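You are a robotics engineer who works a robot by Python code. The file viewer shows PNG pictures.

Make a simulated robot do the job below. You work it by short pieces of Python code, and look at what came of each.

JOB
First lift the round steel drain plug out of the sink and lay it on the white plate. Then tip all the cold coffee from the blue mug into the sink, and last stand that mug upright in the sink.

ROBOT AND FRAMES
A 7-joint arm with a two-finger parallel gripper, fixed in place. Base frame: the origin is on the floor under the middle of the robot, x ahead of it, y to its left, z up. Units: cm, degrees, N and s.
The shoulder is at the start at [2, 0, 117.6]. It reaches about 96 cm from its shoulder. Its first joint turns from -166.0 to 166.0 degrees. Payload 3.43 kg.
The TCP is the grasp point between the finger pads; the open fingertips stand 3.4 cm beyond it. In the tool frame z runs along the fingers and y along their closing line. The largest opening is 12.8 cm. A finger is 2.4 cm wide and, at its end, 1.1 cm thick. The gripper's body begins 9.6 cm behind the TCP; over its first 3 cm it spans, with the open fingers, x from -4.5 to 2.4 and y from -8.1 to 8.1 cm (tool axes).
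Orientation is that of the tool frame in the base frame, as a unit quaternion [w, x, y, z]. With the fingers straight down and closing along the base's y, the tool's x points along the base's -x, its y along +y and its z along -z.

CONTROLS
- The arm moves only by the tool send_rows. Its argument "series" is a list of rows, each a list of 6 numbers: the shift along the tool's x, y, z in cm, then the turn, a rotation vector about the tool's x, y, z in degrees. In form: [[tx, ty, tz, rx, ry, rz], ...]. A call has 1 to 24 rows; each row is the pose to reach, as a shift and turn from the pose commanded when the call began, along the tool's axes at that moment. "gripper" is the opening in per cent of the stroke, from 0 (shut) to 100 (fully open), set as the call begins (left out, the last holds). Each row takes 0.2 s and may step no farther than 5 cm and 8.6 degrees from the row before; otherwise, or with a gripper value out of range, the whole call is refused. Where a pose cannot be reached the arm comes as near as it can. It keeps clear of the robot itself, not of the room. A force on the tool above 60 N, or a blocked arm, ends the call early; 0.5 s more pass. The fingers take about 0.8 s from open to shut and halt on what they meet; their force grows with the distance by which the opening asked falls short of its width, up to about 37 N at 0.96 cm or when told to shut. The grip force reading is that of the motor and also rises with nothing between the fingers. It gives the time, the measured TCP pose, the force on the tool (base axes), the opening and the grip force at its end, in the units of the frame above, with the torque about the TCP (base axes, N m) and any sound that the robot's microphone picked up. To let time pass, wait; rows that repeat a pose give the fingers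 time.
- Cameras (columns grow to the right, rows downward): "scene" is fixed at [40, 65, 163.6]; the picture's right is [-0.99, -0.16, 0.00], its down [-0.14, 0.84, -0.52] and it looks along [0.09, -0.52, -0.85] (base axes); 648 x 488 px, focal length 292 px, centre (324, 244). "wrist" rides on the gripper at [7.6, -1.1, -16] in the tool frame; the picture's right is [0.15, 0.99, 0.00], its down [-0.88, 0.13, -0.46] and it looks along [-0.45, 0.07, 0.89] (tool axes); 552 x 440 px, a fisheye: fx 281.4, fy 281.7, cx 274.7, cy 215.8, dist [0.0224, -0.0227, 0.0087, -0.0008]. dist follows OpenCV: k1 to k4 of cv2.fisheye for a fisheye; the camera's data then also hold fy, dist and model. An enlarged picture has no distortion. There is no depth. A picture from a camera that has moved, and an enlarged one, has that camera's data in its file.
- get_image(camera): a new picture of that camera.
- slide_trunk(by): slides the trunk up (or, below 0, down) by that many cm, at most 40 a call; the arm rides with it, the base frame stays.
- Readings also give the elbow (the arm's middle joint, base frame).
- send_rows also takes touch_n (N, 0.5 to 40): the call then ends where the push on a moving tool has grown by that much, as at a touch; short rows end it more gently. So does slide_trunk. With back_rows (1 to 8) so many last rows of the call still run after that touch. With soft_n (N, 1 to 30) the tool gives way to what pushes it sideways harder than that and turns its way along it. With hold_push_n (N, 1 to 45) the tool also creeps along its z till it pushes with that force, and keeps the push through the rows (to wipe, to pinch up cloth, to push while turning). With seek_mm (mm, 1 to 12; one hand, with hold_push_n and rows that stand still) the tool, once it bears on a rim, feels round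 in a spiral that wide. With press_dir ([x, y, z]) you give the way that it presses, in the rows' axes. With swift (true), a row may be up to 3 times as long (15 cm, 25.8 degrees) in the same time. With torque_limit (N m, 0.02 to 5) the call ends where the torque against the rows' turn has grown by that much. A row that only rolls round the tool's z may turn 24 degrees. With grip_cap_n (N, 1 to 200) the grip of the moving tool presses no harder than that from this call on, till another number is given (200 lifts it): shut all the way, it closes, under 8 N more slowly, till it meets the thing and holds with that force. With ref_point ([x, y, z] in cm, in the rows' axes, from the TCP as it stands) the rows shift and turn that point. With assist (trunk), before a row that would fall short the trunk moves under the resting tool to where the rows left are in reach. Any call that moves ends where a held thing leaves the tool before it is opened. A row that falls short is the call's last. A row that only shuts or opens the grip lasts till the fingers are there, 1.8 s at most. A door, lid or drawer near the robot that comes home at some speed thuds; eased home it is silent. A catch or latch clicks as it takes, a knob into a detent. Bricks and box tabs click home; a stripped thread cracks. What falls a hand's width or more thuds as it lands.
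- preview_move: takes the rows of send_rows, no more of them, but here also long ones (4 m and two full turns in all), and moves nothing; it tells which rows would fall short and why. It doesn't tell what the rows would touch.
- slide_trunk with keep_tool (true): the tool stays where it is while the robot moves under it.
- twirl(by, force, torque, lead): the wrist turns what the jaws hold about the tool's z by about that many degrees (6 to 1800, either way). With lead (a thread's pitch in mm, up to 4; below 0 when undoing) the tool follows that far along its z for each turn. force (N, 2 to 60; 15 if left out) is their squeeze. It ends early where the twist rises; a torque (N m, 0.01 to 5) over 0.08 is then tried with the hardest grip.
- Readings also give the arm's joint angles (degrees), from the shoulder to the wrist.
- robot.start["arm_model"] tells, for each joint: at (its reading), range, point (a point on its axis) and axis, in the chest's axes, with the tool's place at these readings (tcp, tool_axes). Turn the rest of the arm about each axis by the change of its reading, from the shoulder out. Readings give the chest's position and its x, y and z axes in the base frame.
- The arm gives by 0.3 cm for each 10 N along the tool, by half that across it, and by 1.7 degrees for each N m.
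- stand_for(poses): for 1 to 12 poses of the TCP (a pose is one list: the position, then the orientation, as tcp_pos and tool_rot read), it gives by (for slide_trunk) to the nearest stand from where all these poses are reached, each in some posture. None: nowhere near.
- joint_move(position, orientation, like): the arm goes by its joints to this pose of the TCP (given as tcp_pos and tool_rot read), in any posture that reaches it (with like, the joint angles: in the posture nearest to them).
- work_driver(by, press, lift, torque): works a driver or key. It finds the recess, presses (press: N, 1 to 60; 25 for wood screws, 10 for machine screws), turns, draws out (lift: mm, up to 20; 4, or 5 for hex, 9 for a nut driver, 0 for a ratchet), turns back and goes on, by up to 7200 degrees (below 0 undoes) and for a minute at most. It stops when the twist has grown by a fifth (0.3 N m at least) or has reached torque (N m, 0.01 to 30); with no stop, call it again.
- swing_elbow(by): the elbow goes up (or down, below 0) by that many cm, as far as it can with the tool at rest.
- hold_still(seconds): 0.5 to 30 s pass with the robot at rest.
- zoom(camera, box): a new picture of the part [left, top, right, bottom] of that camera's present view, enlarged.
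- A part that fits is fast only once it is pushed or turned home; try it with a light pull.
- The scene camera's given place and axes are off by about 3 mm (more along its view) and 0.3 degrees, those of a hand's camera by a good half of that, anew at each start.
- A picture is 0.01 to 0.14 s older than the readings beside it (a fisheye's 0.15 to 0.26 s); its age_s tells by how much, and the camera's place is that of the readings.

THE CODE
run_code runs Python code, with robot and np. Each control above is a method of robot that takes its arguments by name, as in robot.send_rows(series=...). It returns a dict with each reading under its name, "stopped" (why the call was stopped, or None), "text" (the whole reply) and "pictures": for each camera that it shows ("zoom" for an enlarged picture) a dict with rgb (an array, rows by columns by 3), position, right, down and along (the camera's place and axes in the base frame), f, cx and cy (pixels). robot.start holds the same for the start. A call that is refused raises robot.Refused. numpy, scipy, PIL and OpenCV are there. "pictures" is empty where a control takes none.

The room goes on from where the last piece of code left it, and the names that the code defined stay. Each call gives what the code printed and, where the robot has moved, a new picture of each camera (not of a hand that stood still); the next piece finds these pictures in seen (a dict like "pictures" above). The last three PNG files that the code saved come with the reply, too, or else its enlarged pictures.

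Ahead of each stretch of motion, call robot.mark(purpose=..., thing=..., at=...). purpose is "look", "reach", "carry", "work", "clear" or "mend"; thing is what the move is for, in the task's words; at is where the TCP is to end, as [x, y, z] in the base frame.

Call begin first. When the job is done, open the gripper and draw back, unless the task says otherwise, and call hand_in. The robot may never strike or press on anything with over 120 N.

Request:
begin()

```text
The code runs in /workdir/runs/start0.
time_s: 0.0
tcp_pos: [38.11, 32.81, 123.97]
tool_rot: [0.0, 0.0, 1.0, -0.001]
contact_force: [-0.1, -0.2, 0.5]
wrist_torque: [0.01, 0.0, 0.04]
width: 12.8
finger_force: 0.0
joint angles: [-42.6, 16.6, -0.5, 82.5, 0.2, 80.9, 42.0]
elbow: [11.86, 9.35, 151.3]
trunk travel left (down, up): [-24.0, 8.4]
chest position: [-0.11, -0.07, 117.73]
chest axes: [[1.0, 0.0004, 0.0], [-0.0004, 1.0, 0.0], [0.0, 0.0, 1.0]]
at 0 s; pictures: scene, wrist
```

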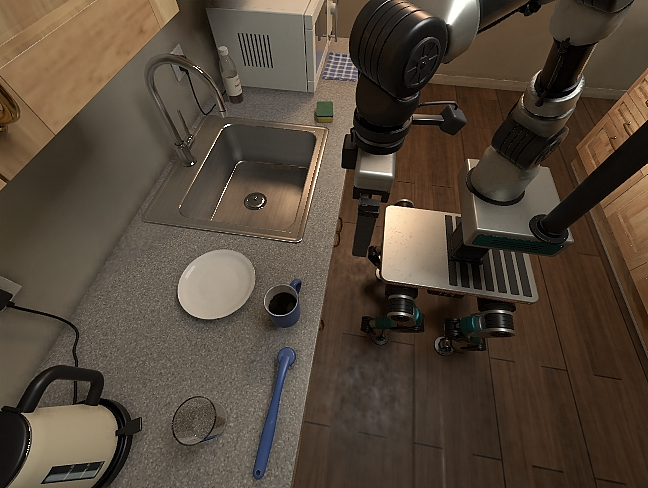

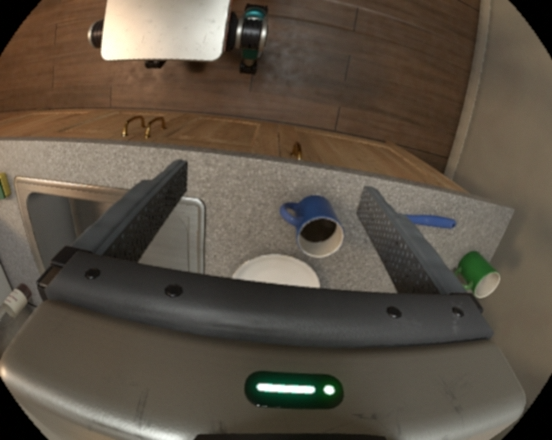

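```python
import json
s=robot.start
print({k:v for k,v in s.items() if k not in('pictures','text')})
for k,p in s['pictures'].items():
    print(k,{a:b for a,b in p.items() if a!='rgb'})
from PIL import Image
Z={}
def zoom(name,cam,box):
    r=robot.zoom(camera=cam,box=box); p=r['pictures']['zoom']; Z[name]=p
    Image.fromarray(p['rgb']).save(name+'.png'); print(name,p['rgb'].shape,{a:b for a,b in p.items() if a!='rgb'}); return p
zoom('z_plug','scene',[225,175,285,225]);zoom('z_mug','scene',[245,265,325,335]);zoom('z_sink','scene',[135,90,345,255])
```

```text
{'stopped': None, 'time_s': 0.0, 'tcp_pos': [38.11, 32.81, 123.97], 'tool_rot': [0.0, 0.0, 1.0, -0.001], 'contact_force': [-0.1, -0.2, 0.5], 'wrist_torque': [0.01, 0.0, 0.04], 'width': 12.8, 'finger_force': 0.0, 'joint angles': [-42.6, 16.6, -0.5, 82.5, 0.2, 80.9, 42.0], 'elbow': [11.86, 9.35, 151.3], 'trunk travel left (down, up)': [-24.0, 8.4], 'chest position': [-0.11, -0.07, 117.73], 'chest axes': [[1.0, 0.0004, 0.0], [-0.0004, 1.0, 0.0], [0.0, 0.0, 1.0]], 'arm_model': {'at': [-42.58, 16.59, -0.54, 82.54, 0.15, 80.87, 42.01], 'range': [[-164.0, 164.0], [-84.0, 118.0], [-147.0, 147.0], [2.0, 147.0], [-164.0, 164.0], [-115.0, 115.0], [-172.0, 172.0]], 'point': [[2.0, 0.0, -15.0], [2.0, 0.0, 0.0], [4.27, 2.09, 10.35], [12.13, 9.26, 33.47], [20.76, 17.06, 35.25], [38.22, 32.79, 31.47], [38.22, 32.79, 24.47]], 'axis': [[0.0, 0.0, -1.0], [-0.6766, 0.7364, 0.0], [0.2103, 0.1932, 0.9584], [-0.6698, 0.7425, -0.0027], [0.7334, 0.661, -0.1587], [-0.6695, 0.7428, -0.0001], [0.0001, -0.0001, -1.0]], 'slides': [False, False, False, False, False, False, False], 'tcp': [38.22, 32.79, 6.37], 'tool_axes': [[-1.0, -0.0003, -0.0001], [-0.0003, 1.0, -0.0001], [0.0001, -0.0001, -1.0]]}}
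scene {'position': array([ 40. ,  65. , 163.6]), 'right': array([-0.9864, -0.1647,  0.    ]), 'down': array([-0.1403,  0.8405, -0.5233]), 'along': array([ 0.0862, -0.5161, -0.8522]), 'f': 292.0, 'cx': 324.0, 'cy': 244.0, 'age_s': 0.023}
wrist {'position': array([ 30.75,  31.49, 139.9 ]), 'right': array([-1.468e-01,  9.891e-01,  9.000e-04]), 'down': array([0.8799, 0.1302, 0.457 ]), 'along': array([ 0.4519,  0.0679, -0.8895]), 'f': 281.4, 'cx': 274.7, 'cy': 215.8, 'fy': 281.7, 'dist': array([ 0.0224, -0.0227,  0.0087, -0.0008]), 'model': 'fisheye', 'age_s': 0.203}
z_plug (488, 648, 3) {'position': array([ 40. ,  65. , 163.6]), 'right': array([-0.9864, -0.1647,  0.    ]), 'down': array([-0.1403,  0.8405, -0.5233]), 'along': array([ 0.0862, -0.5161, -0.8522]), 'f': 2850.2, 'cx': 997.4, 'cy': 673.4, 'age_s': 0.023}
z_mug (488, 648, 3) {'position': array([ 40. ,  65. , 163.6]), 'right': array([-0.9864, -0.1647,  0.    ]), 'down': array([-0.1403,  0.8405, -0.5233]), 'along': array([ 0.0862, -0.5161, -0.8522]), 'f': 2035.9, 'cx': 595.9, 'cy': -146.4, 'age_s': 0.023}
z_sink (488, 648, 3) {'position': array([ 40. ,  65. , 163.6]), 'right': array([-0.9864, -0.1647,  0.    ]), 'down': array([-0.1403,  0.8405, -0.5233]), 'along': array([ 0.0862, -0.5161, -0.8522]), 'f': 863.7, 'cx': 572.4, 'cy': 455.5, 'age_s': 0.023}
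at 0 s; pictures: z_plug.png, z_mug.png, z_sink.png
```

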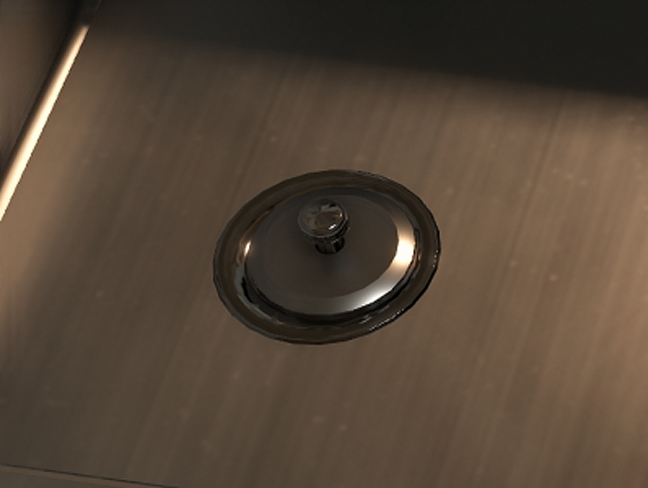

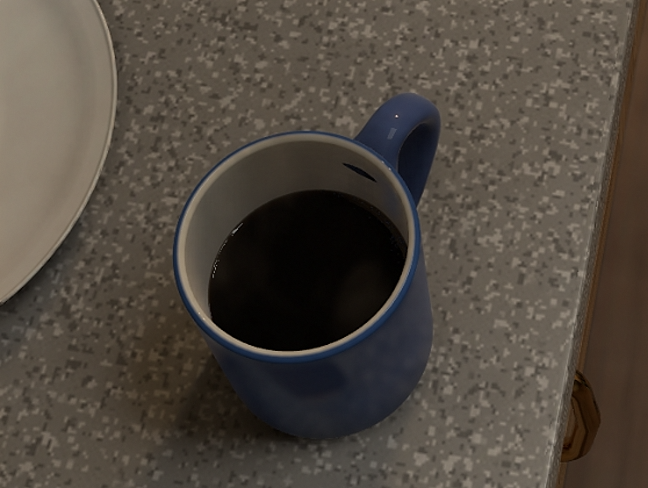

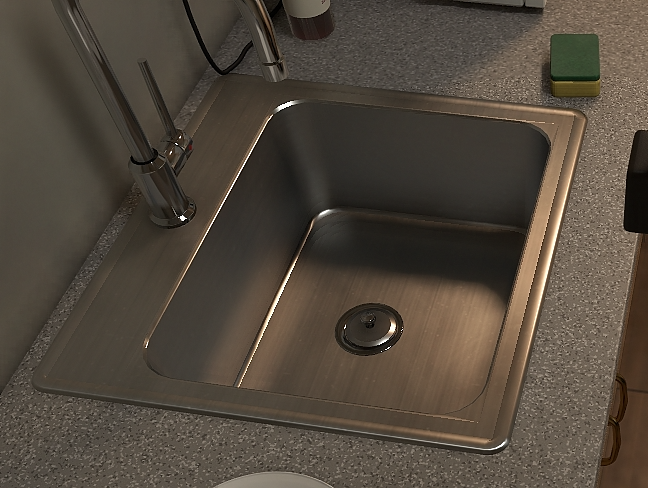

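```python
zoom('w_mug','wrist',[265,180,365,270]);zoom('w_sink','wrist',[0,140,230,300]);zoom('z_plate','scene',[165,235,275,325])
```

```text
w_mug (552, 552, 3) {'position': array([ 30.75,  31.49, 139.9 ]), 'right': array([-1.468e-01,  9.891e-01,  9.000e-04]), 'down': array([0.8799, 0.1302, 0.457 ]), 'along': array([ 0.4519,  0.0679, -0.8895]), 'f': 1489.0, 'cx': 51.6, 'cy': 224.3, 'age_s': 0.203}
w_sink (552, 552, 3) {'position': array([ 30.75,  31.49, 139.9 ]), 'right': array([-1.468e-01,  9.891e-01,  9.000e-04]), 'down': array([0.8799, 0.1302, 0.457 ]), 'along': array([ 0.4519,  0.0679, -0.8895]), 'f': 402.0, 'cx': 616.1, 'cy': 265.6, 'age_s': 0.203}
z_plate (488, 648, 3) {'position': array([ 40. ,  65. , 163.6]), 'right': array([-0.9864, -0.1647,  0.    ]), 'down': array([-0.1403,  0.8405, -0.5233]), 'along': array([ 0.0862, -0.5161, -0.8522]), 'f': 1583.5, 'cx': 887.9, 'cy': 48.8, 'age_s': 0.023}
at 0 s; pictures: w_mug.png, w_sink.png, z_plate.png
```

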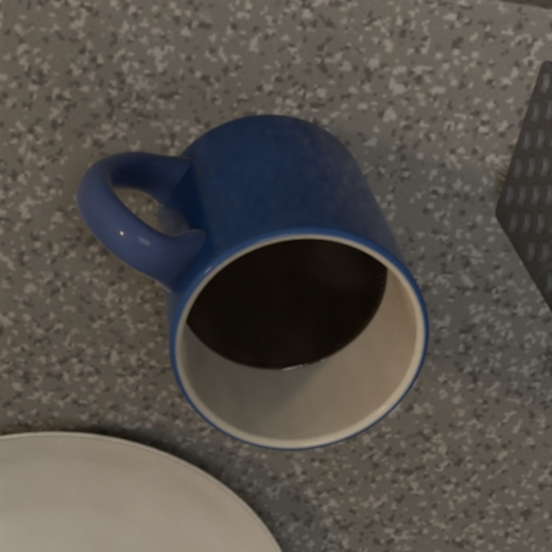

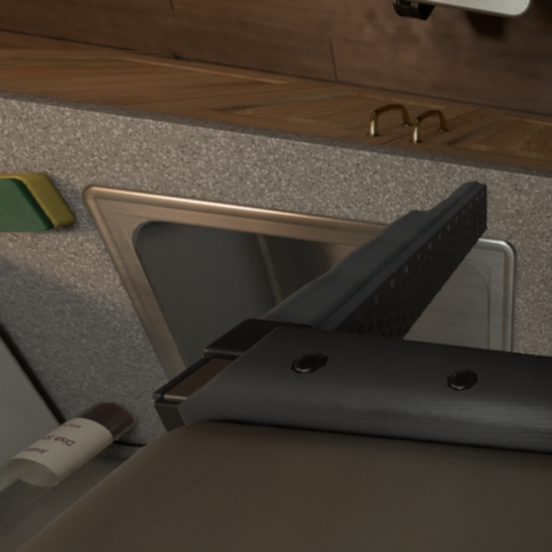

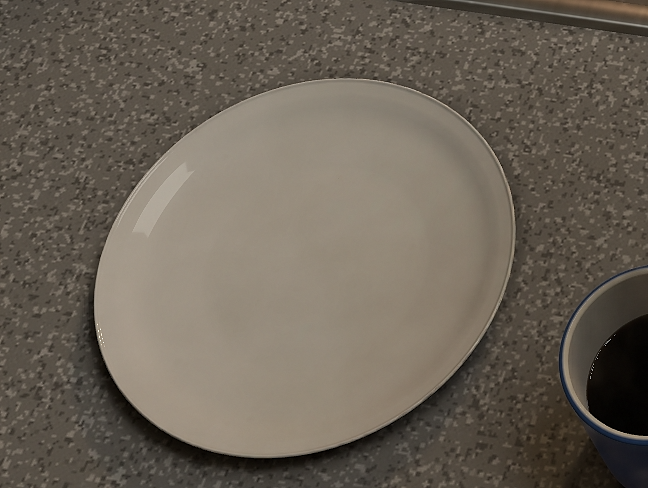

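```python
import cv2
from scipy.optimize import least_squares
from scipy.spatial.transform import Rotation as Rot, Slerp
def ray(p,u,v):
    if p.get('model')=='fisheye':
        K=np.array([[p['f'],0,p['cx']],[0,p['fy'],p['cy']],[0,0,1.]])
        x,y=cv2.fisheye.undistortPoints(np.array([[[u,v]]],float),K,np.array(p['dist']))[0,0]
    else: x,y=(u-p['cx'])/p['f'],(v-p['cy'])/p['f']
    d=x*np.array(p['right'])+y*np.array(p['down'])+np.array(p['along']); return np.array(p['position'],float),d/np.linalg.norm(d)
def proj(p,P):
    P=np.atleast_2d(P)-p['position']; c=np.stack([P@p['right'],P@p['down'],P@p['along']],1)
    if p.get('model')=='fisheye':
        K=np.array([[p['f'],0,p['cx']],[0,p['fy'],p['cy']],[0,0,1.]])
        return cv2.fisheye.distortPoints((c[:,:2]/c[:,2:])[None],K,np.array(p['dist']))[0]
    return c[:,:2]/c[:,2:]*p['f']+[p['cx'],p['cy']]
def onz(p,u,v,z):
    o,d=ray(p,u,v); return o+d*(z-o[2])/d[2]
def tri(*obs):
    A=np.zeros((3,3));b=np.zeros(3);R=[]
    for p,u,v in obs:
        o,d=ray(p,u,v);M=np.eye(3)-np.outer(d,d);A+=M;b+=M@o;R.append((M,o))
    X=np.linalg.solve(A,b);return X.round(2),[round(float(np.linalg.norm(M@(X-o))),2) for M,o in R]
np.set_printoptions(precision=2,suppress=True)
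print('sink corner near-left',tri((Z['z_sink'],503,450),(Z['w_sink'],513,242)))
print('sink corner near-right',tri((Z['z_sink'],585,113),(Z['w_sink'],86,188)))
rimS=[(173,255),(180,215),(205,175),(250,143),(310,131),(360,144),(400,180),(420,235),(412,280),(380,327),(330,356),(285,363),(235,351),(195,318),(178,285)]
rimW=[(170,345),(178,305),(205,268),(250,238),(305,227),(360,238),(405,270),(427,310),(430,345),(415,390),(375,428),(300,450),(240,439),(195,408),(176,375)]
def fitc(obs,x0):
    def res(x):
        r=[]
        for p,pts in obs:
            for u,v in pts:
                P=onz(p,u,v,x[2]); r.append(np.hypot(*(P[:2]-x[:2]))-x[3])
        return r
    s=least_squares(res,x0);return s.x,np.std(s.fun)
print('mug rim',fitc([(Z['z_mug'],rimS),(Z['w_mug'],rimW)],[52,42,100,4]))
plS=[(94,305),(105,250),(135,190),(190,130),(260,93),(340,78),(410,89),(470,125),(505,180),(515,235),(505,295),(470,355),(410,412),(340,446),(265,458),(190,445),(130,405),(102,355)]
plW=[(0,435),(50,432),(110,438),(170,456),(225,488),(262,522),(282,550)]
print('plate',fitc([(Z['z_plate'],plS),(Z['w_mug'],plW)],[70,32,92,10]))
```

```text
sink corner near-left (array([54.42, 21.05, 90.26]), [0.05, 0.05])
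sink corner near-right (array([ 54.37, -31.09,  91.11]), [0.19, 0.19])
mug rim (array([ 53.73,  42.88, 100.25,   4.03]), np.float64(0.13389543349781124))
plate (array([73.12, 38.33, 92.88,  9.91]), np.float64(0.18390486243075824))
at 0 s; pictures: none, as the robot has not moved
```

```python
S=Z['z_sink']
for n,(u,v) in dict(outFL=(33,385),outFR=(222,76),inNL=(468,420),inFL=(138,372),inFR=(283,98),inNR=(556,124),tap=(172,213)).items(): print(n,onz(S,u,v,90.8))
for z in (70,72,74,76,78):
    print(z,'drain',onz(Z['z_plug'],326,257,z),'botFR',onz(S,316,207,z),'botF',onz(S,238,385,z),'botR',onz(S,525,230,z))
def topview(p,z,x0,x1,y0,y1,s=10):
    xs=np.arange(x1,x0,-1/s);ys=np.arange(y1,y0,-1/s)
    X,Y=np.meshgrid(xs,ys,indexing='ij');P=np.stack([X.ravel(),Y.ravel(),np.full(X.size,z)],1)
    uv=proj(p,P).astype(np.float32).reshape(*X.shape,2)
    return cv2.remap(p['rgb'],uv[...,0],uv[...,1],cv2.INTER_LINEAR)
# counter height from texture matching
for z in np.arange(88.5,92.6,.25):
    a=cv2.cvtColor(topview(Z['z_mug'],z,48,53,30,36,20),cv2.COLOR_RGB2GRAY)
    a=cv2.cvtColor(topview(Z['z_mug'],z,56,61,31,36,20),cv2.COLOR_RGB2GRAY);b=cv2.cvtColor(topview(Z['w_mug'],z,54,63,29,38,20),cv2.COLOR_RGB2GRAY)
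    m=cv2.matchTemplate(b,a,cv2.TM_CCOEFF_NORMED);_,mx,_,l=cv2.minMaxLoc(m);print(z,round(mx,2),(np.array(l)-40)/20)
zoom('z_tap','scene',[130,40,260,180])
Image.fromarray(topview(robot.start['pictures']['scene'],90.6,35,115,-55,75,7)).save('top.png')
```

```text
outFL [104.18  21.67  90.8 ]
outFR [104.11 -30.77  90.8 ]
inNL [58.51 18.49 90.8 ]
inFL [94.12 18.27 90.8 ]
inFR [ 94.38 -27.64  90.8 ]
inNR [ 57.75 -28.39  90.8 ]
tap [100.17  -4.75  90.8 ]
70 drain [80.91 -7.41 70.  ] botFR [ 95.95 -29.59  70.  ] botF [95.45  4.76 70.  ] botR [ 63.15 -30.03  70.  ]
72 drain [80.04 -5.86 72.  ] botFR [ 94.75 -27.57  72.  ] botF [94.27  6.05 72.  ] botR [ 62.65 -28.    72.  ]
74 drain [79.16 -4.31 74.  ] botFR [ 93.56 -25.54  74.  ] botF [93.08  7.34 74.  ] botR [ 62.16 -25.97  74.  ]
76 drain [78.29 -2.76 76.  ] botFR [ 92.36 -23.52  76.  ] botF [91.9   8.63 76.  ] botR [ 61.66 -23.94  76.  ]
78 drain [77.41 -1.22 78.  ] botFR [ 91.17 -21.5   78.  ] botF [90.71  9.91 78.  ] botR [ 61.17 -21.91  78.  ]
88.5 0.28 [-2.  2.]
88.75 0.23 [-2.  2.]
89.0 0.2 [-2.  2.]
89.25 0.16 [-2.  2.]
89.5 0.1 [-2.  2.]
89.75 0.08 [-2.  2.]
90.0 0.11 [-2.  2.]
90.25 0.1 [-2.  2.]
90.5 0.08 [-1.9  2. ]
90.75 0.08 [-2.    0.65]
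91.0 0.1 [-2.    1.95]
91.25 0.13 [-2.   1.7]
91.5 0.13 [-1.95  1.4 ]
91.75 0.1 [-1.8   1.55]
92.0 0.08 [-1.35  1.05]
92.25 0.07 [-1.2  1.1]
92.5 0.07 [-1.1   1.15]
z_tap (488, 648, 3) {'position': array([ 40. ,  65. , 163.6]), 'right': array([-0.99, -0.16,  0.  ]), 'down': array([-0.14,  0.84, -0.52]), 'along': array([ 0.09, -0.52, -0.85]), 'f': 1017.9, 'cx': 773.7, 'cy': 711.1, 'age_s': 0.023}
at 0 s; pictures: z_tap.png, top.png
```

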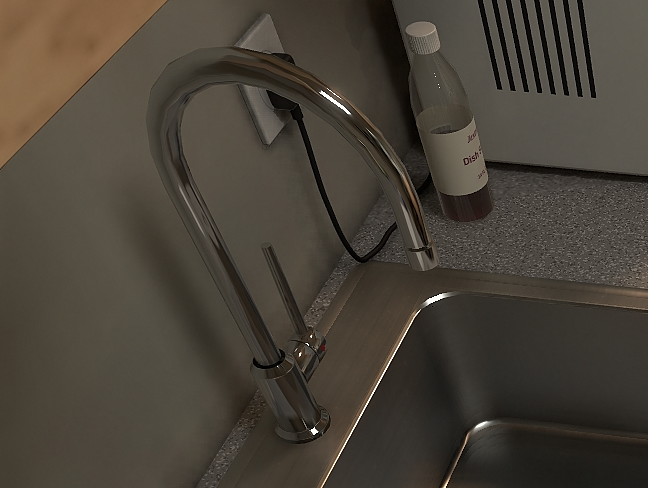

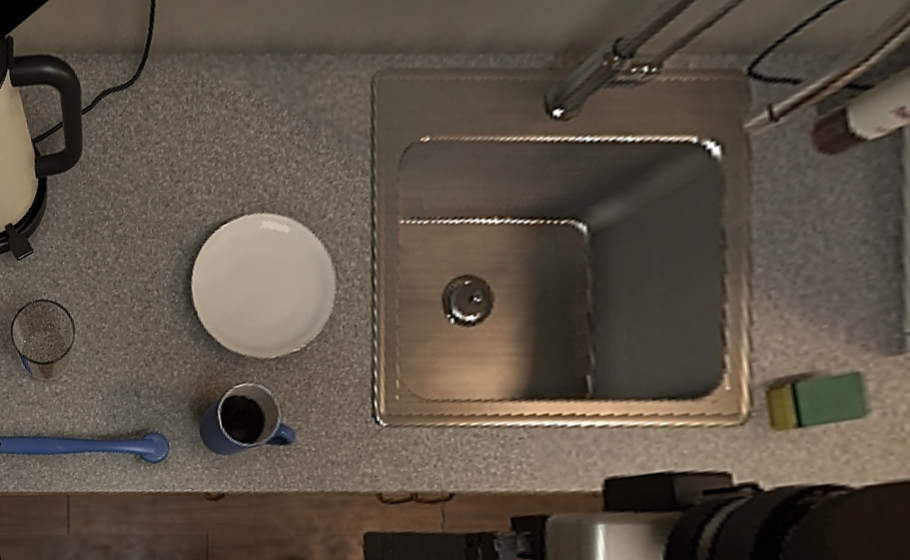

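```python
def ony(p,u,v,y):
    o,d=ray(p,u,v); return o+d*(y-o[1])/d[1]
T=Z['z_tap']
for uv in [(303,425),(268,360),(200,220),(165,120),(185,75),(230,62),(300,85),(370,140),(405,200),(424,266)]: print(uv,ony(T,*uv,-4.75))
P=Z['z_plug']
def fitz(p,pts,z):
    Q=np.array([onz(p,u,v,z)[:2] for u,v in pts]);s=least_squares(lambda x:np.linalg.norm(Q-x[:2],axis=1)-x[2],[*Q.mean(0),3]);return s.x,round(float(np.std(s.fun)),3)
ring=[(213,268),(222,233),(255,198),(300,175),(345,169),(390,178),(425,205),(440,245),(432,280),(400,315),(355,337),(305,344),(260,335),(226,307)]
disc=[(245,262),(255,228),(285,198),(335,185),(380,193),(410,220),(416,250),(400,283),(365,305),(320,315),(280,308),(253,287)]
knob=[(298,220),(305,206),(325,198),(342,204),(349,218),(342,232),(322,239),(304,233)]
print(fitz(P,ring,73.5),fitz(P,disc,74.),fitz(P,knob,75.6))
M=Z['z_mug'];W=Z['w_mug']
for z in (90,90.5,91): print('mug base',z,fitz(M,[(240,400),(270,428),(320,440),(370,428),(410,395),(430,350)],z),fitz(W,[(185,150),(210,128),(265,114),(320,125),(350,150)],z))
big=cv2.resize(np.clip((P['rgb'][150:360,195:460]/255.)**0.55*255,0,255).astype(np.uint8),None,fx=3.5,fy=3.5,interpolation=cv2.INTER_CUBIC);Image.fromarray(big).save('big.png')
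zoom('z_hand','scene',[300,0,500,270]);zoom('z_fing','scene',[335,170,405,265])
```

```text
(303, 425) [100.01  -4.75  90.86]
(268, 360) [100.16  -4.75  98.91]
(200, 220) [ 99.74  -4.75 113.13]
(165, 120) [ 98.34  -4.75 121.37]
(185, 75) [ 94.88  -4.75 124.88]
(230, 62) [ 90.83  -4.75 126.09]
(300, 85) [ 86.06  -4.75 124.93]
(370, 140) [ 82.06  -4.75 121.36]
(405, 200) [ 80.81  -4.75 116.8 ]
(424, 266) [ 81.02  -4.75 111.03]
(array([79.38, -4.81,  4.59]), 0.036) (array([79.1 , -4.74,  3.44]), 0.039) (array([79.13, -4.98,  1.04]), 0.03)
mug base 90 (array([53.81, 42.73,  3.87]), 0.01) (array([54.31, 43.03,  3.9 ]), 0.026)
mug base 90.5 (array([53.71, 42.88,  3.84]), 0.01) (array([54.07, 42.92,  3.86]), 0.026)
mug base 91 (array([53.62, 43.03,  3.81]), 0.01) (array([53.84, 42.8 ,  3.82]), 0.026)
z_hand (488, 648, 3) {'position': array([ 40. ,  65. , 163.6]), 'right': array([-0.99, -0.16,  0.  ]), 'down': array([-0.14,  0.84, -0.52]), 'along': array([ 0.09, -0.52, -0.85]), 'f': 527.8, 'cx': 186.6, 'cy': 441.0, 'age_s': 0.023}
z_fing (488, 648, 3) {'position': array([ 40. ,  65. , 163.6]), 'right': array([-0.99, -0.16,  0.  ]), 'down': array([-0.14,  0.84, -0.52]), 'along': array([ 0.09, -0.52, -0.85]), 'f': 1500.1, 'cx': 87.7, 'cy': 380.1, 'age_s': 0.023}
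at 0 s; pictures: big.png, z_hand.png, z_fing.png
```

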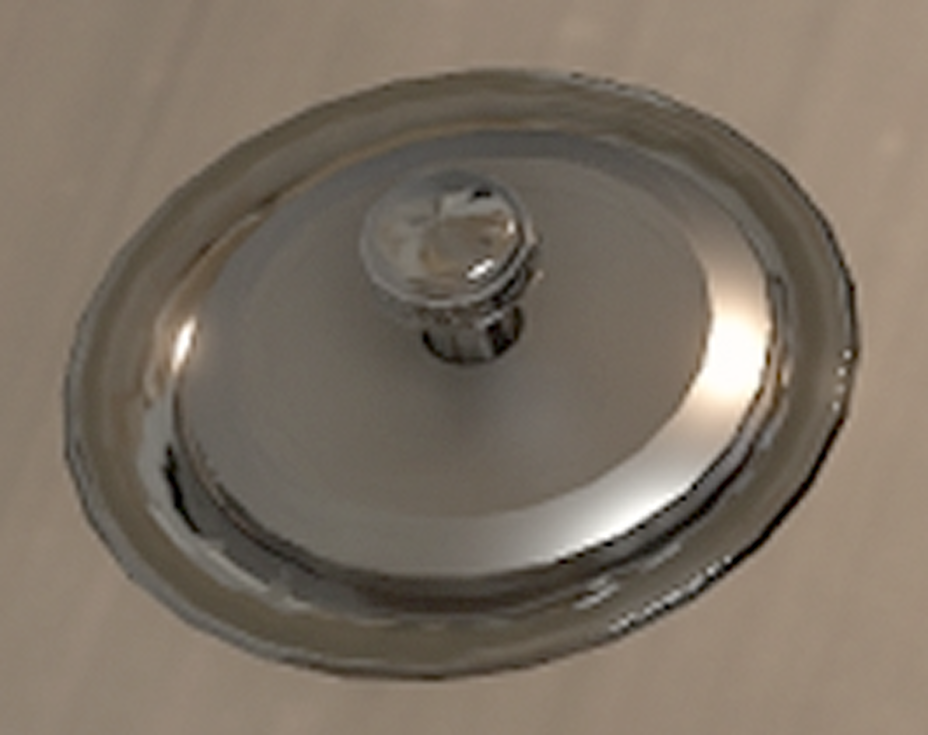

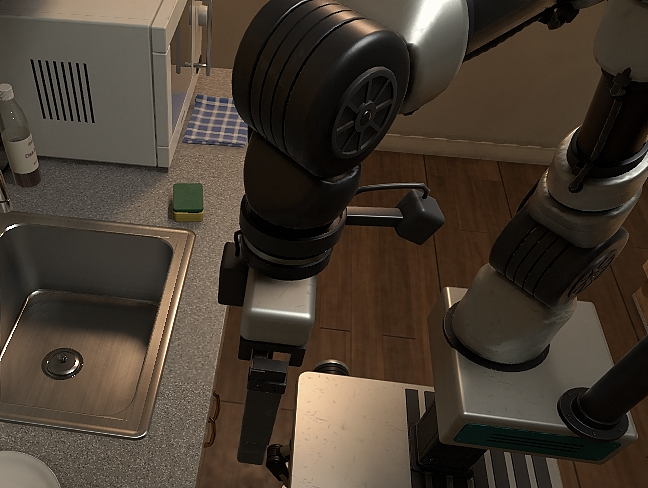

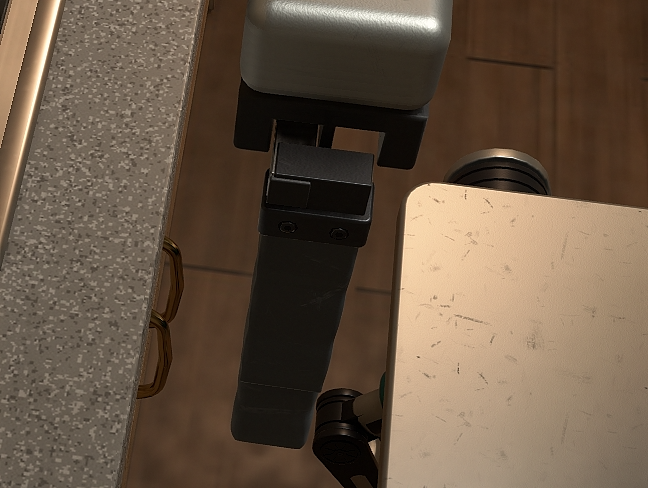

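```python
H=Z['z_hand']
tcp0=np.array(robot.start['tcp_pos'])
def q2R(q): return Rot.from_quat([q[1],q[2],q[3],q[0]]).as_matrix()
def R2q(R):
    q=Rot.from_matrix(R).as_quat(); return [float(q[3]),float(q[0]),float(q[1]),float(q[2])]
R0=q2R(robot.start['tool_rot'])
for uv in [(397,207),(420,188),(438,200),(445,222),(422,245),(397,234),(430,185)]: print('cam',uv,R0.T@(ony(H,*uv,31.6)-tcp0))
for uv in [(219,300),(222,245),(240,235),(236,70),(408,80),(243,225),(348,220)]: print('body',uv,R0.T@(ony(H,*uv,32.8)-tcp0))
print(proj(H,[30.75,31.49,139.9]))
# handle and coffee level
print('handle outer',tri((M,415,97),(W,84,205)),'handle root',tri((M,375,150),(W,183,255)))
print('coffee',fitc([(M,[(209,290),(215,255),(240,220),(280,196),(320,190),(365,202),(395,228)]),(W,[(190,325),(215,352),(250,366),(290,368),(335,353),(370,320),(386,280)])],[53.7,42.9,96,3.5]))
zoom('z_cam','scene',[405,85,485,150]);zoom('z_arm','scene',[330,0,648,240]);0
```

```text
cam (397, 207) [  6.68  -1.25 -17.92]
cam (420, 188) [  7.63  -1.25 -19.38]
cam (438, 200) [  9.02  -1.25 -18.69]
cam (445, 222) [ 10.07  -1.24 -17.19]
cam (422, 245) [  9.28  -1.24 -15.26]
cam (397, 234) [  7.34  -1.24 -15.92]
cam (430, 185) [  8.15  -1.25 -19.64]
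body (219, 300) [-4.6  -0.03 -9.07]
body (222, 245) [ -4.66  -0.04 -14.39]
body (240, 235) [ -3.43  -0.04 -15.39]
body (236, 70) [ -4.54  -0.06 -25.73]
body (408, 80) [  4.54  -0.06 -25.91]
body (243, 225) [ -3.29  -0.04 -16.22]
body (348, 220) [  3.6   -0.04 -17.43]
[[397.22 232.94]]
handle outer (array([51.54, 35.75, 97.06]), [0.13, 0.13]) handle root (array([52.03, 38.83, 98.95]), [0.01, 0.01])
coffee (array([53.79, 42.86, 96.48,  3.38]), np.float64(0.10910634395883784))
z_cam (488, 648, 3) {'position': array([ 40. ,  65. , 163.6]), 'right': array([-0.99, -0.16,  0.  ]), 'down': array([-0.14,  0.84, -0.52]), 'along': array([ 0.09, -0.52, -0.85]), 'f': 2192.5, 'cx': -584.4, 'cy': 1193.7, 'age_s': 0.023}
z_arm (488, 648, 3) {'position': array([ 40. ,  65. , 163.6]), 'right': array([-0.99, -0.16,  0.  ]), 'down': array([-0.14,  0.84, -0.52]), 'along': array([ 0.09, -0.52, -0.85]), 'f': 593.8, 'cx': -10.8, 'cy': 496.1, 'age_s': 0.023}
at 0 s; pictures: z_cam.png, z_arm.png
```

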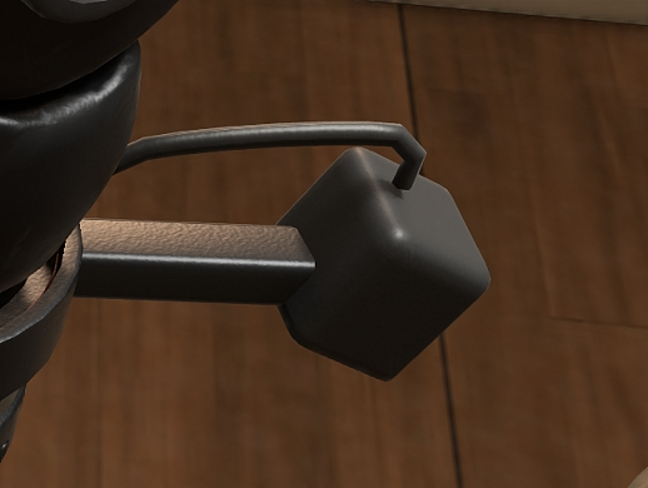

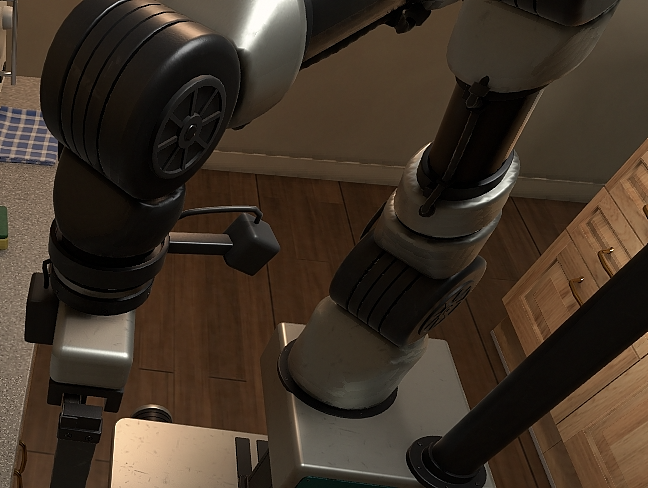

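```python
AM=robot.start['arm_model']
def fk(q,chest):
    R=np.eye(3);t=np.zeros(3);pts=[]
    for i in range(7):
        p=np.array(AM['point'][i]);a=np.array(AM['axis'][i]);pts.append(R@p+t+chest)
        Ri=Rot.from_rotvec(a/np.linalg.norm(a)*np.radians(q[i]-AM['at'][i])).as_matrix()
        t=R@(p-Ri@p)+t;R=R@Ri
    return R@np.array(AM['tcp'])+t+chest,R@np.array(AM['tool_axes']).T,pts
lo,hi=np.array(AM['range']).T
def ik(p,R,q0,chest):
    def f(q):
        a,b,_=fk(q,chest);return np.r_[a-p,Rot.from_matrix(R.T@b).as_rotvec()*57,(q-q0)*0.004]
    s=least_squares(f,np.clip(q0,lo+.01,hi-.01),bounds=(lo,hi));return s.x,np.linalg.norm(s.fun[:6])
RD=np.diag([-1.,1,-1])
def ori(psi,al,roll=0): return Rot.from_euler('z',psi,degrees=True).as_matrix()@Rot.from_euler('y',-al,degrees=True).as_matrix()@RD@Rot.from_euler('z',roll,degrees=True).as_matrix()
tap=np.array([ony(T,*uv,-4.75) for uv in [(303,425),(268,360),(200,220),(165,120),(185,75),(230,62),(300,85),(370,140),(405,200),(424,266)]])
tapd=np.concatenate([np.linspace(a,b,8) for a,b in zip(tap[:-1],tap[1:])])
FLOOR=73.4
def d_counter(P):
    c=np.array([76.3,-4.8]);h=np.array([17.5,22.6]);r=5
    q=np.abs(P[:2]-c)-h+r; s=np.linalg.norm(np.maximum(q,0))+min(max(q),0)-r
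    dz=P[2]-91.2
    if s<0: return min(np.hypot(s,max(dz,0)),P[2]-FLOOR)
    return np.hypot(max(44.5-P[0],0),max(dz,0)) if (dz>0 or P[0]<44.5) else -min(s,-dz)
def spheres(p,R,w,pts):
    L=[('cam',[8.3,-1.2,-17.4],2.3),('stalk',[5,-1,-17.5],1.3),('flange',[0,0,-17],3.8),('flange',[0,0,-20],3.8),('wrist',[0,0,-25.1],5.2),('box',[-2.6,0,-11.5],2.8),('box',[-2.6,0,-13.5],2.8)]
    for y in(-6,-3,0,3,6): L.append(('body',[0,y,-11.5],3.0))
    for s in(-1,1):
        for z in(2.2,0,-3,-6,-8.5): L.append(('finger',[0,s*(w/2+.6),z],1.3))
    o=[(n,p+R@np.array(c),r) for n,c,r in L]
    if pts is not None:
        for f in np.linspace(.15,1,8): o.append(('forearm',pts[5]+(pts[4]-pts[5])*f,4.8))
    return o
def check(poses,w,q0,chest,extra=None,every=1):
    q=np.array(q0,float)
    for i,(p,R) in enumerate(poses):
        q,e=ik(p,R,q,chest);pts=fk(q,chest)[2];sp=spheres(p,R,w,pts)+([] if extra is None else extra(p,R))
        a=min((d_counter(c)-r,n) for n,c,r in sp if n not in('finger','held'));f=min(d_counter(c)-r for n,c,r in sp if n in('finger','held'));b=min((np.linalg.norm(tapd-c,axis=1).min()-1.4-r,n) for n,c,r in sp)
        if i%every==0 or i==len(poses)-1: print(i,p.round(1),'q',q.round(0),'err %.2f'%e,'ctr %.1f %s'%a,'fing/held %.1f'%f,'tap %.1f %s'%b)
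    return q
def rows_for(poses,cur):
    p0,R0=cur;return [[float(v) for v in np.r_[R0.T@(p-p0),np.degrees(Rot.from_matrix(R0.T@R).as_rotvec())]] for p,R in poses]
def steps(poses,cur):
    A=[cur]+list(poses);return np.array([[np.linalg.norm(b[0]-a[0]),np.degrees(Rot.from_matrix(a[1].T@b[1]).magnitude())] for a,b in zip(A[:-1],A[1:])]).max(0)
from math import comb
def ease(n,a=.3,b=.3):
    t=(np.arange(400)+.5)/400;v=np.minimum(1,np.minimum(t/a if a else 9,(1-t)/b if b else 9))*np.ones(400);v=np.sin(v*np.pi/2);s=np.r_[0,np.cumsum(v)];s/=s[-1]
    return np.interp(np.arange(1,n+1)/n,np.linspace(0,1,401),s)
def bez(ctrl,Ra,Rb,n,a=.3,b=.3,r0=0,r1=1):
    C=np.array(ctrl,float);k=len(C)-1;t=np.linspace(0,1,400)[:,None]
    B=sum(comb(k,i)*t**i*(1-t)**(k-i)*C[i] for i in range(k+1));L=np.r_[0,np.cumsum(np.linalg.norm(np.diff(B,axis=0),axis=1))];L/=L[-1]
    sl=Slerp([0,1],Rot.from_matrix([Ra,Rb]));o=[]
    for s in ease(n,a,b):
        u=np.clip((s-r0)/(r1-r0),0,1)
        o.append((np.array([np.interp(s,L,B[:,j]) for j in range(3)]),sl(u).as_matrix()))
    return o
cur=(tcp0,R0);last=robot.start
def show(r): print({k:r[k] for k in r if k not in('pictures','text','chest axes','arm_model')})
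def go(poses,**kw):
    global cur,last
    r=robot.send_rows(series=rows_for(poses,cur),**kw);last=r
    cur=poses[-1] if not r['stopped'] else (np.array(r['tcp_pos']),q2R(r['tool_rot']))
    show(r);print('aim',poses[-1][0],'ang err',round(np.degrees(Rot.from_matrix(poses[-1][1].T@q2R(r['tool_rot'])).magnitude()),2));return r
Rp=ori(15,26)
tip=np.array([79.2,-4.8,74.9]);g=tip-3.4*Rp[:,2]
pre=g+np.array([-2.2,-.6,7.0])
path=bez([tcp0,[52,17,116],[70,-5,106],pre],R0,Rp,22,r1=.8)
print(steps(path,cur),g,pre)
chest=np.array(last['chest position'])
q=check(path+[(g,Rp)],5,last['joint angles'],chest)
print(robot.preview_move(series=rows_for(path+[(g,Rp)],cur))['text'])
print(robot.stand_for(poses=[[*map(float,g),*R2q(Rp)],[72,38,96,*R2q(ori(30,26))]])['text'])
```

```text
[4.03 2.18] [77.76 -5.19 77.96] [75.56 -5.79 84.96]
0 [ 38.4  32.5 123.8] q [-42.  17.  -1.  83.  -0.  80.  42.] err 0.00 ctr 41.5 box fing/held 29.7 tap 51.1 body
1 [ 39.3  31.5 123.3] q [-41.  16.  -1.  84.  -0.  79.  40.] err 0.00 ctr 40.9 body fing/held 29.0 tap 49.8 body
2 [ 40.7  29.9 122.5] q [-40.  16.  -2.  86.  -1.  76.  37.] err 0.00 ctr 40.0 body fing/held 28.0 tap 47.7 body
3 [ 42.5  27.8 121.5] q [-38.  16.  -3.  88.  -1.  73.  33.] err 0.00 ctr 38.8 body fing/held 26.8 tap 45.0 body
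4 [ 44.6  25.3 120.2] q [-35.  16.  -4.  91.  -1.  69.  29.] err 0.00 ctr 37.4 body fing/held 25.5 tap 41.8 body
5 [ 47.   22.6 118.8] q [-32.  16.  -5.  93.  -1.  65.  24.] err 0.00 ctr 35.9 body fing/held 24.0 tap 38.2 body
6 [ 49.4  19.8 117.2] q [-29.  17.  -6.  94.  -0.  61.  18.] err 0.00 ctr 34.3 body fing/held 22.5 tap 34.6 body
7 [ 51.9  17.  115.6] q [-25.  18.  -7.  95.   1.  56.  13.] err 0.00 ctr 32.6 body fing/held 20.9 tap 31.1 body
8 [ 54.3  14.2 113.9] q [-21.  20.  -7.  95.   2.  52.   7.] err 0.00 ctr 30.9 body fing/held 19.2 tap 27.6 body
9 [ 56.7  11.5 112.1] q [-17.  23.  -7.  95.   3.  48.   1.] err 0.00 ctr 29.0 body fing/held 17.4 tap 24.2 body
10 [ 59.    8.9 110.2] q [-13.  26.  -6.  95.   5.  44.  -5.] err 0.00 ctr 26.9 body fing/held 15.6 tap 21.0 body
11 [ 61.3   6.4 108.1] q [ -9.  29.  -5.  93.   7.  40. -10.] err 0.00 ctr 24.8 body fing/held 13.8 tap 18.0 body
12 [ 63.6   3.9 105.8] q [ -4.  33.  -3.  92.   9.  36. -16.] err 0.00 ctr 22.5 body fing/held 12.2 tap 15.5 body
13 [ 65.9   1.7 103.4] q [  0.  37.  -1.  89.  10.  33. -21.] err 0.00 ctr 19.9 body fing/held 11.1 tap 13.5 body
14 [ 68.   -0.4 100.7] q [  4.  41.   2.  86.  11.  30. -26.] err 0.00 ctr 17.3 body fing/held 10.7 tap 11.4 box
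15 [70.  -2.3 97.7] q [  8.  47.   5.  83.  12.  27. -30.] err 0.00 ctr 14.6 body fing/held 10.9 tap 9.6 box
16 [71.8 -3.7 94.6] q [ 10.  52.   5.  78.  12.  26. -32.] err 0.00 ctr 12.3 body fing/held 11.2 tap 8.6 box
17 [73.3 -4.8 91.6] q [ 10.  57.   6.  73.  12.  26. -33.] err 0.00 ctr 10.1 cam fing/held 11.2 tap 8.6 box
18 [74.3 -5.4 88.9] q [ 11.  62.   6.  69.  12.  26. -34.] err 0.00 ctr 7.5 cam fing/held 11.0 tap 9.4 box
19 [75.  -5.7 86.8] q [ 11.  66.   6.  65.  12.  26. -34.] err 0.00 ctr 5.5 cam fing/held 10.1 tap 10.4 box
20 [75.4 -5.8 85.4] q [ 11.  68.   6.  63.  12.  26. -34.] err 0.00 ctr 4.4 cam fing/held 8.7 tap 10.3 wrist
21 [75.6 -5.8 85. ] q [ 11.  68.   6.  62.  12.  26. -34.] err 0.00 ctr 4.0 cam fing/held 8.3 tap 10.3 wrist
22 [77.8 -5.2 78. ] q [  9.  82.   5.  47.  11.  28. -33.] err 0.00 ctr 2.4 cam fing/held 1.3 tap 11.1 wrist
every row is in reach
by: None
at 0 s; pictures: scene, wrist
```

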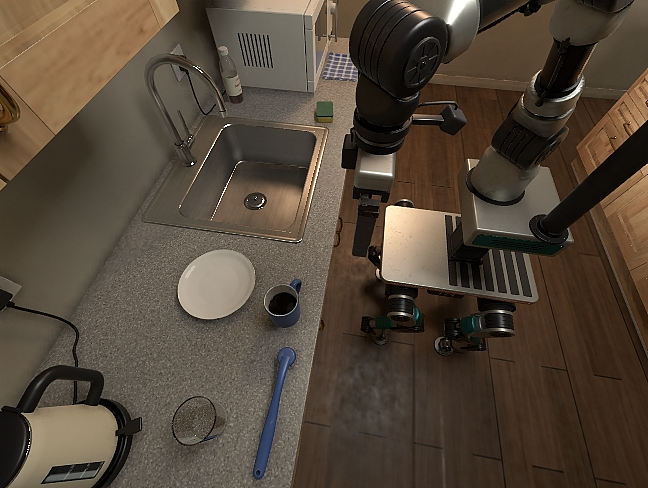

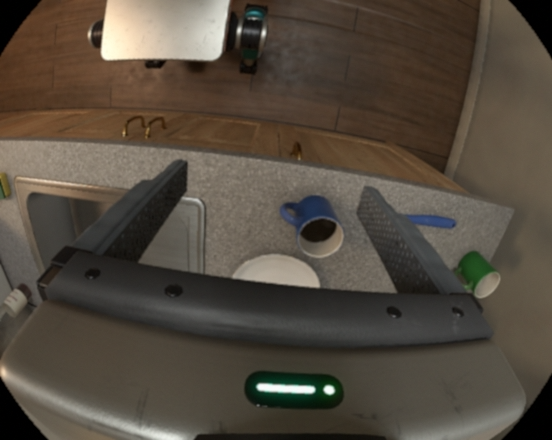

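```python
print(robot.stand_for(poses=[[*map(float,g),*R2q(Rp)]])['text'])
for al in (22,26,30,34):
    for tp in ([73.1,38.3,93],[71,37,93],[70,36.5,93],[71,37,99]):
        R=ori(28,al);p=np.array(tp)-3.4*R[:,2]
        qq,e=ik(p,R,np.array([-28,60,0,50,0,40,0.]),chest)
        print(al,tp,qq.round(0),round(e,2),robot.stand_for(poses=[[*map(float,p),*R2q(R)]])['text'])
```

```text
by: -10.0
22 [73.1, 38.3, 93] [-28.  73.  -0.  32.  -0.  53.   0.] 0.0 by: None
22 [71, 37, 93] [-28.  65.  -0.  48.  -0.  45.   0.] 0.0 by: 0.0
22 [70, 36.5, 93] [-28.  62.  -0.  53.  -0.  42.   0.] 0.0 by: 0.0
22 [71, 37, 99] [-28.  61.  -0.  46.  -0.  51.   0.] 0.0 by: None
26 [73.1, 38.3, 93] [-28.  67.  -0.  45.  -0.  42.   0.] 0.0 by: None
26 [71, 37, 93] [-28.  61.  -0.  57.  -0.  36.   0.] 0.0 by: 0.0
26 [70, 36.5, 93] [-28.  59.  -0.  61.  -0.  34.   0.] 0.0 by: 0.0
26 [71, 37, 99] [-28.  57.  -0.  55.  -0.  42.   0.] 0.0 by: 0.0
30 [73.1, 38.3, 93] [-28.  64.  -0.  54.  -0.  33.   0.] 0.0 by: 0.0
30 [71, 37, 93] [-28.  59.  -0.  63.  -0.  28.   0.] 0.0 by: 0.0
30 [70, 36.5, 93] [-28.  57.  -0.  67.  -0.  26.   0.] 0.0 by: 0.0
30 [71, 37, 99] [-28.  54.  -0.  62.  -0.  34.   0.] 0.0 by: 0.0
34 [73.1, 38.3, 93] [-29.  61.  -0.  60.  -0.  24.   0.] 0.0 by: 0.0
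34 [71, 37, 93] [-28.  57.  -0.  69.   0.  20.   0.] 0.0 by: 0.0
34 [70, 36.5, 93] [-28.  55.  -0.  73.   0.  18.   0.] 0.0 by: 0.0
34 [71, 37, 99] [-28.  52.  -0.  69.  -0.  26.   0.] 0.0 by: 0.0
at 0 s; pictures: scene, wrist
```

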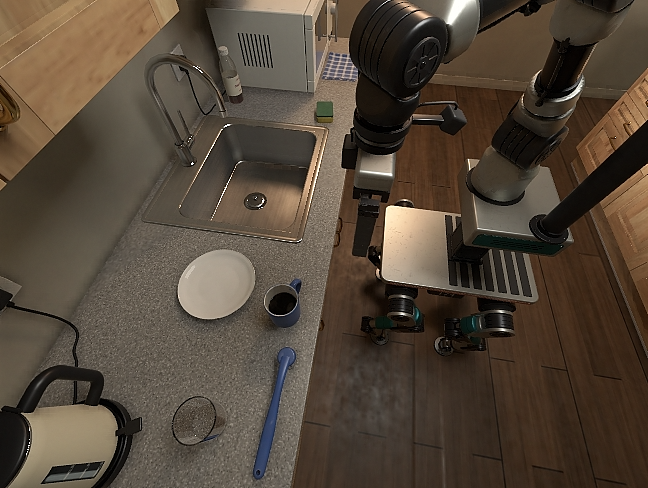

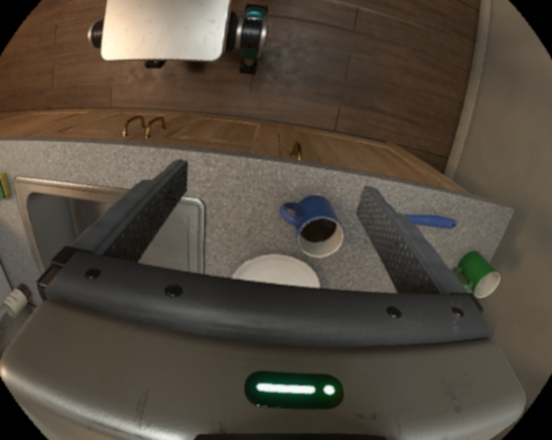

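```python
Rp=ori(20,28)
tip=np.array([79.2,-4.8,74.9]);g=tip-3.4*Rp[:,2]
pre=g+np.array([-1.2,0,6.5])
path=bez([tcp0,[52,17,116],[71,-5,107],pre],R0,Rp,22,r1=.8)
print(steps(path,cur),g,pre)
q=check(path+[(g,Rp)],5,last['joint angles'],chest,every=3)
t=robot.preview_move(series=rows_for(path+[(g,Rp)],cur))['text'];print(t)
if 'every row is in reach' in t:
    robot.mark(purpose='reach',thing='round steel drain plug',at=[float(v) for v in g])
    r=go(path,gripper=38)
    zoom('w_plug','wrist',[215,130,335,250]);zoom('z_plug2','scene',[220,130,320,225])
```

```text
[4.09 2.49] [77.7  -5.35 77.9 ] [76.5  -5.35 84.4 ]
0 [ 38.4  32.5 123.8] q [-42.  17.  -1.  83.  -0.  80.  42.] err 0.00 ctr 41.5 box fing/held 29.7 tap 51.1 body
3 [ 42.6  27.7 121.4] q [-37.  15.  -3.  89.  -1.  73.  32.] err 0.00 ctr 38.7 body fing/held 26.8 tap 44.8 body
6 [ 49.7  19.6 117.3] q [-28.  17.  -6.  94.   0.  60.  16.] err 0.00 ctr 34.3 body fing/held 22.6 tap 34.2 body
9 [ 57.2  11.4 112.2] q [-16.  23.  -6.  95.   5.  47.  -3.] err 0.00 ctr 29.0 body fing/held 17.5 tap 23.4 body
12 [ 64.5   3.8 105.9] q [ -2.  33.  -1.  91.  11.  36. -22.] err 0.00 ctr 22.5 body fing/held 12.6 tap 14.4 body
15 [71.1 -2.2 97.6] q [ 11.  48.   8.  81.  14.  27. -38.] err 0.00 ctr 14.3 body fing/held 11.6 tap 8.9 box
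18 [75.3 -5.  88.4] q [ 13.  64.   9.  66.  14.  26. -42.] err 0.00 ctr 6.7 cam fing/held 11.3 tap 9.3 box
21 [76.5 -5.3 84.4] q [ 13.  71.   9.  60.  14.  26. -43.] err 0.00 ctr 3.6 cam fing/held 7.8 tap 10.3 wrist
22 [77.7 -5.3 77.9] q [ 12.  82.   9.  48.  13.  27. -43.] err 0.00 ctr 2.4 cam fing/held 1.3 tap 12.1 wrist
every row is in reach
{'stopped': None, 'time_s': 5.1, 'tcp_pos': [76.63, -5.3, 84.44], 'tool_rot': [0.238, -0.167, 0.956, 0.043], 'contact_force': [1.1, 0.4, -1.1], 'wrist_torque': [0.0, 0.03, 0.0], 'width': 4.82, 'finger_force': 0.2, 'joint angles': [12.5, 70.7, 8.4, 59.4, 14.3, 26.7, -42.7], 'elbow': [36.47, -7.25, 126.14], "joints allow a turn about the tool's z of": [240.0, -170.0], 'trunk travel left (down, up)': [-24.0, 8.4], 'chest position': [-0.11, -0.07, 117.73]}
aim [76.5  -5.35 84.4 ] ang err 0.21
w_plug (552, 552, 3) {'position': array([ 63.79, -11.27,  94.99]), 'right': array([-0.46,  0.89, -0.07]), 'down': array([0.49, 0.31, 0.82]), 'along': array([ 0.74,  0.34, -0.57]), 'f': 1238.0, 'cx': 274.4, 'cy': 396.3, 'age_s': 0.206}
z_plug2 (488, 648, 3) {'position': array([ 40. ,  65. , 163.6]), 'right': array([-0.99, -0.16,  0.  ]), 'down': array([-0.14,  0.84, -0.52]), 'along': array([ 0.09, -0.52, -0.85]), 'f': 1500.1, 'cx': 601.4, 'cy': 585.6, 'age_s': 0.026}
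at 5 s; pictures: scene, wrist, w_plug.png, z_plug2.png
```

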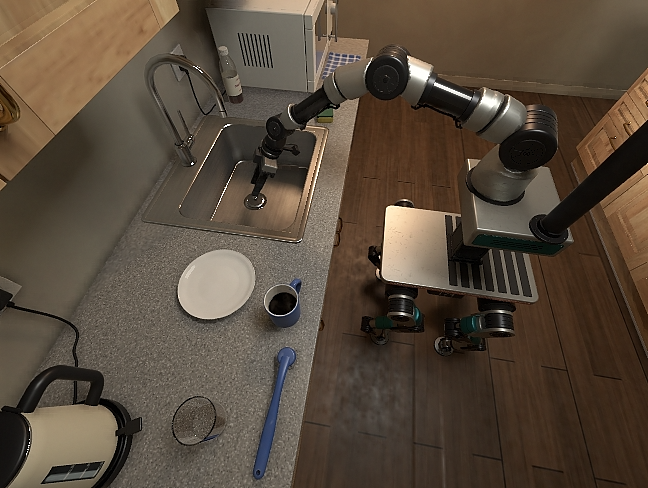

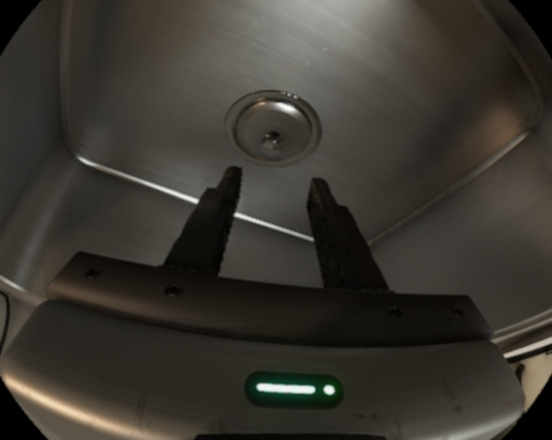

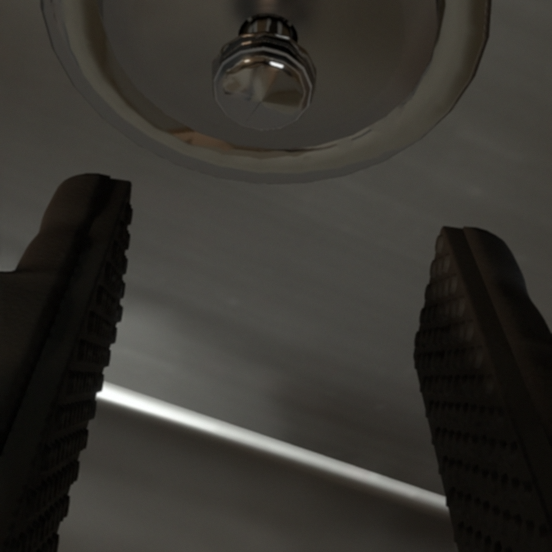

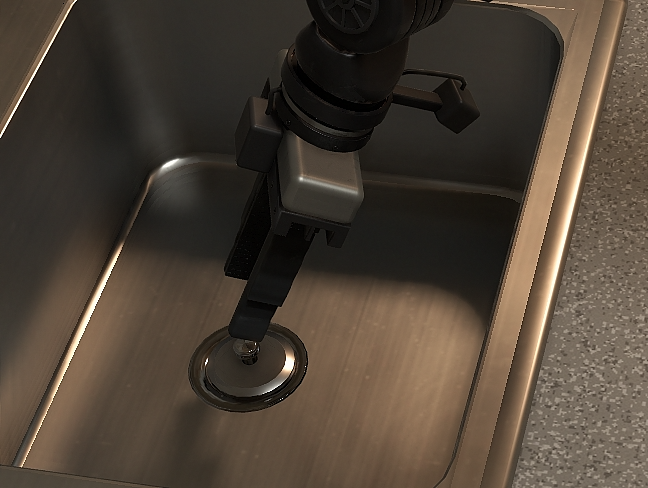

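```python
def bright(p,name,pts=None,gam=.55,s=1.6):
    im=cv2.resize(np.clip((p['rgb']/255.)**gam*255,0,255).astype(np.uint8),None,fx=s,fy=s,interpolation=cv2.INTER_CUBIC)
    if pts is not None:
        for u,v in proj(p,np.array(pts)): cv2.circle(im,(int(round(u*s)),int(round(v*s))),2,(255,0,0),-1)
    Image.fromarray(im).save(name+'.png')
def fingpts(r):
    p=np.array(r['tcp_pos']);R=q2R(r['tool_rot']);w=r['width']
    return [p+R@np.array([x,s*(w/2+t),3.4]) for x in(-1.2,1.2) for s in(-1,1) for t in(0,1.1)]
W2=zoom('w_plug3','wrist',[210,80,340,210]);S2=zoom('z_plug3','scene',[232,172,282,215])
bright(W2,'w_plug3',fingpts(last));bright(S2,'z_plug3',fingpts(last))
print('knob top',tri((Z['z_plug'],322,215),(Z['w_plug'],262,98)))
```

```text
w_plug3 (552, 552, 3) {'position': array([ 63.79, -11.27,  94.99]), 'right': array([-0.46,  0.89, -0.07]), 'down': array([0.49, 0.31, 0.82]), 'along': array([ 0.74,  0.34, -0.57]), 'f': 1081.4, 'cx': 274.3, 'cy': 574.1, 'age_s': 0.206}
z_plug3 (488, 648, 3) {'position': array([ 40. ,  65. , 163.6]), 'right': array([-0.99, -0.16,  0.  ]), 'down': array([-0.14,  0.84, -0.52]), 'along': array([ 0.09, -0.52, -0.85]), 'f': 3314.2, 'cx': 1084.4, 'cy': 817.1, 'age_s': 0.026}
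knob top (array([79.18, -4.91, 76.  ]), [0.11, 0.11])
at 5 s; pictures: w_plug3.png, z_plug3.png
```

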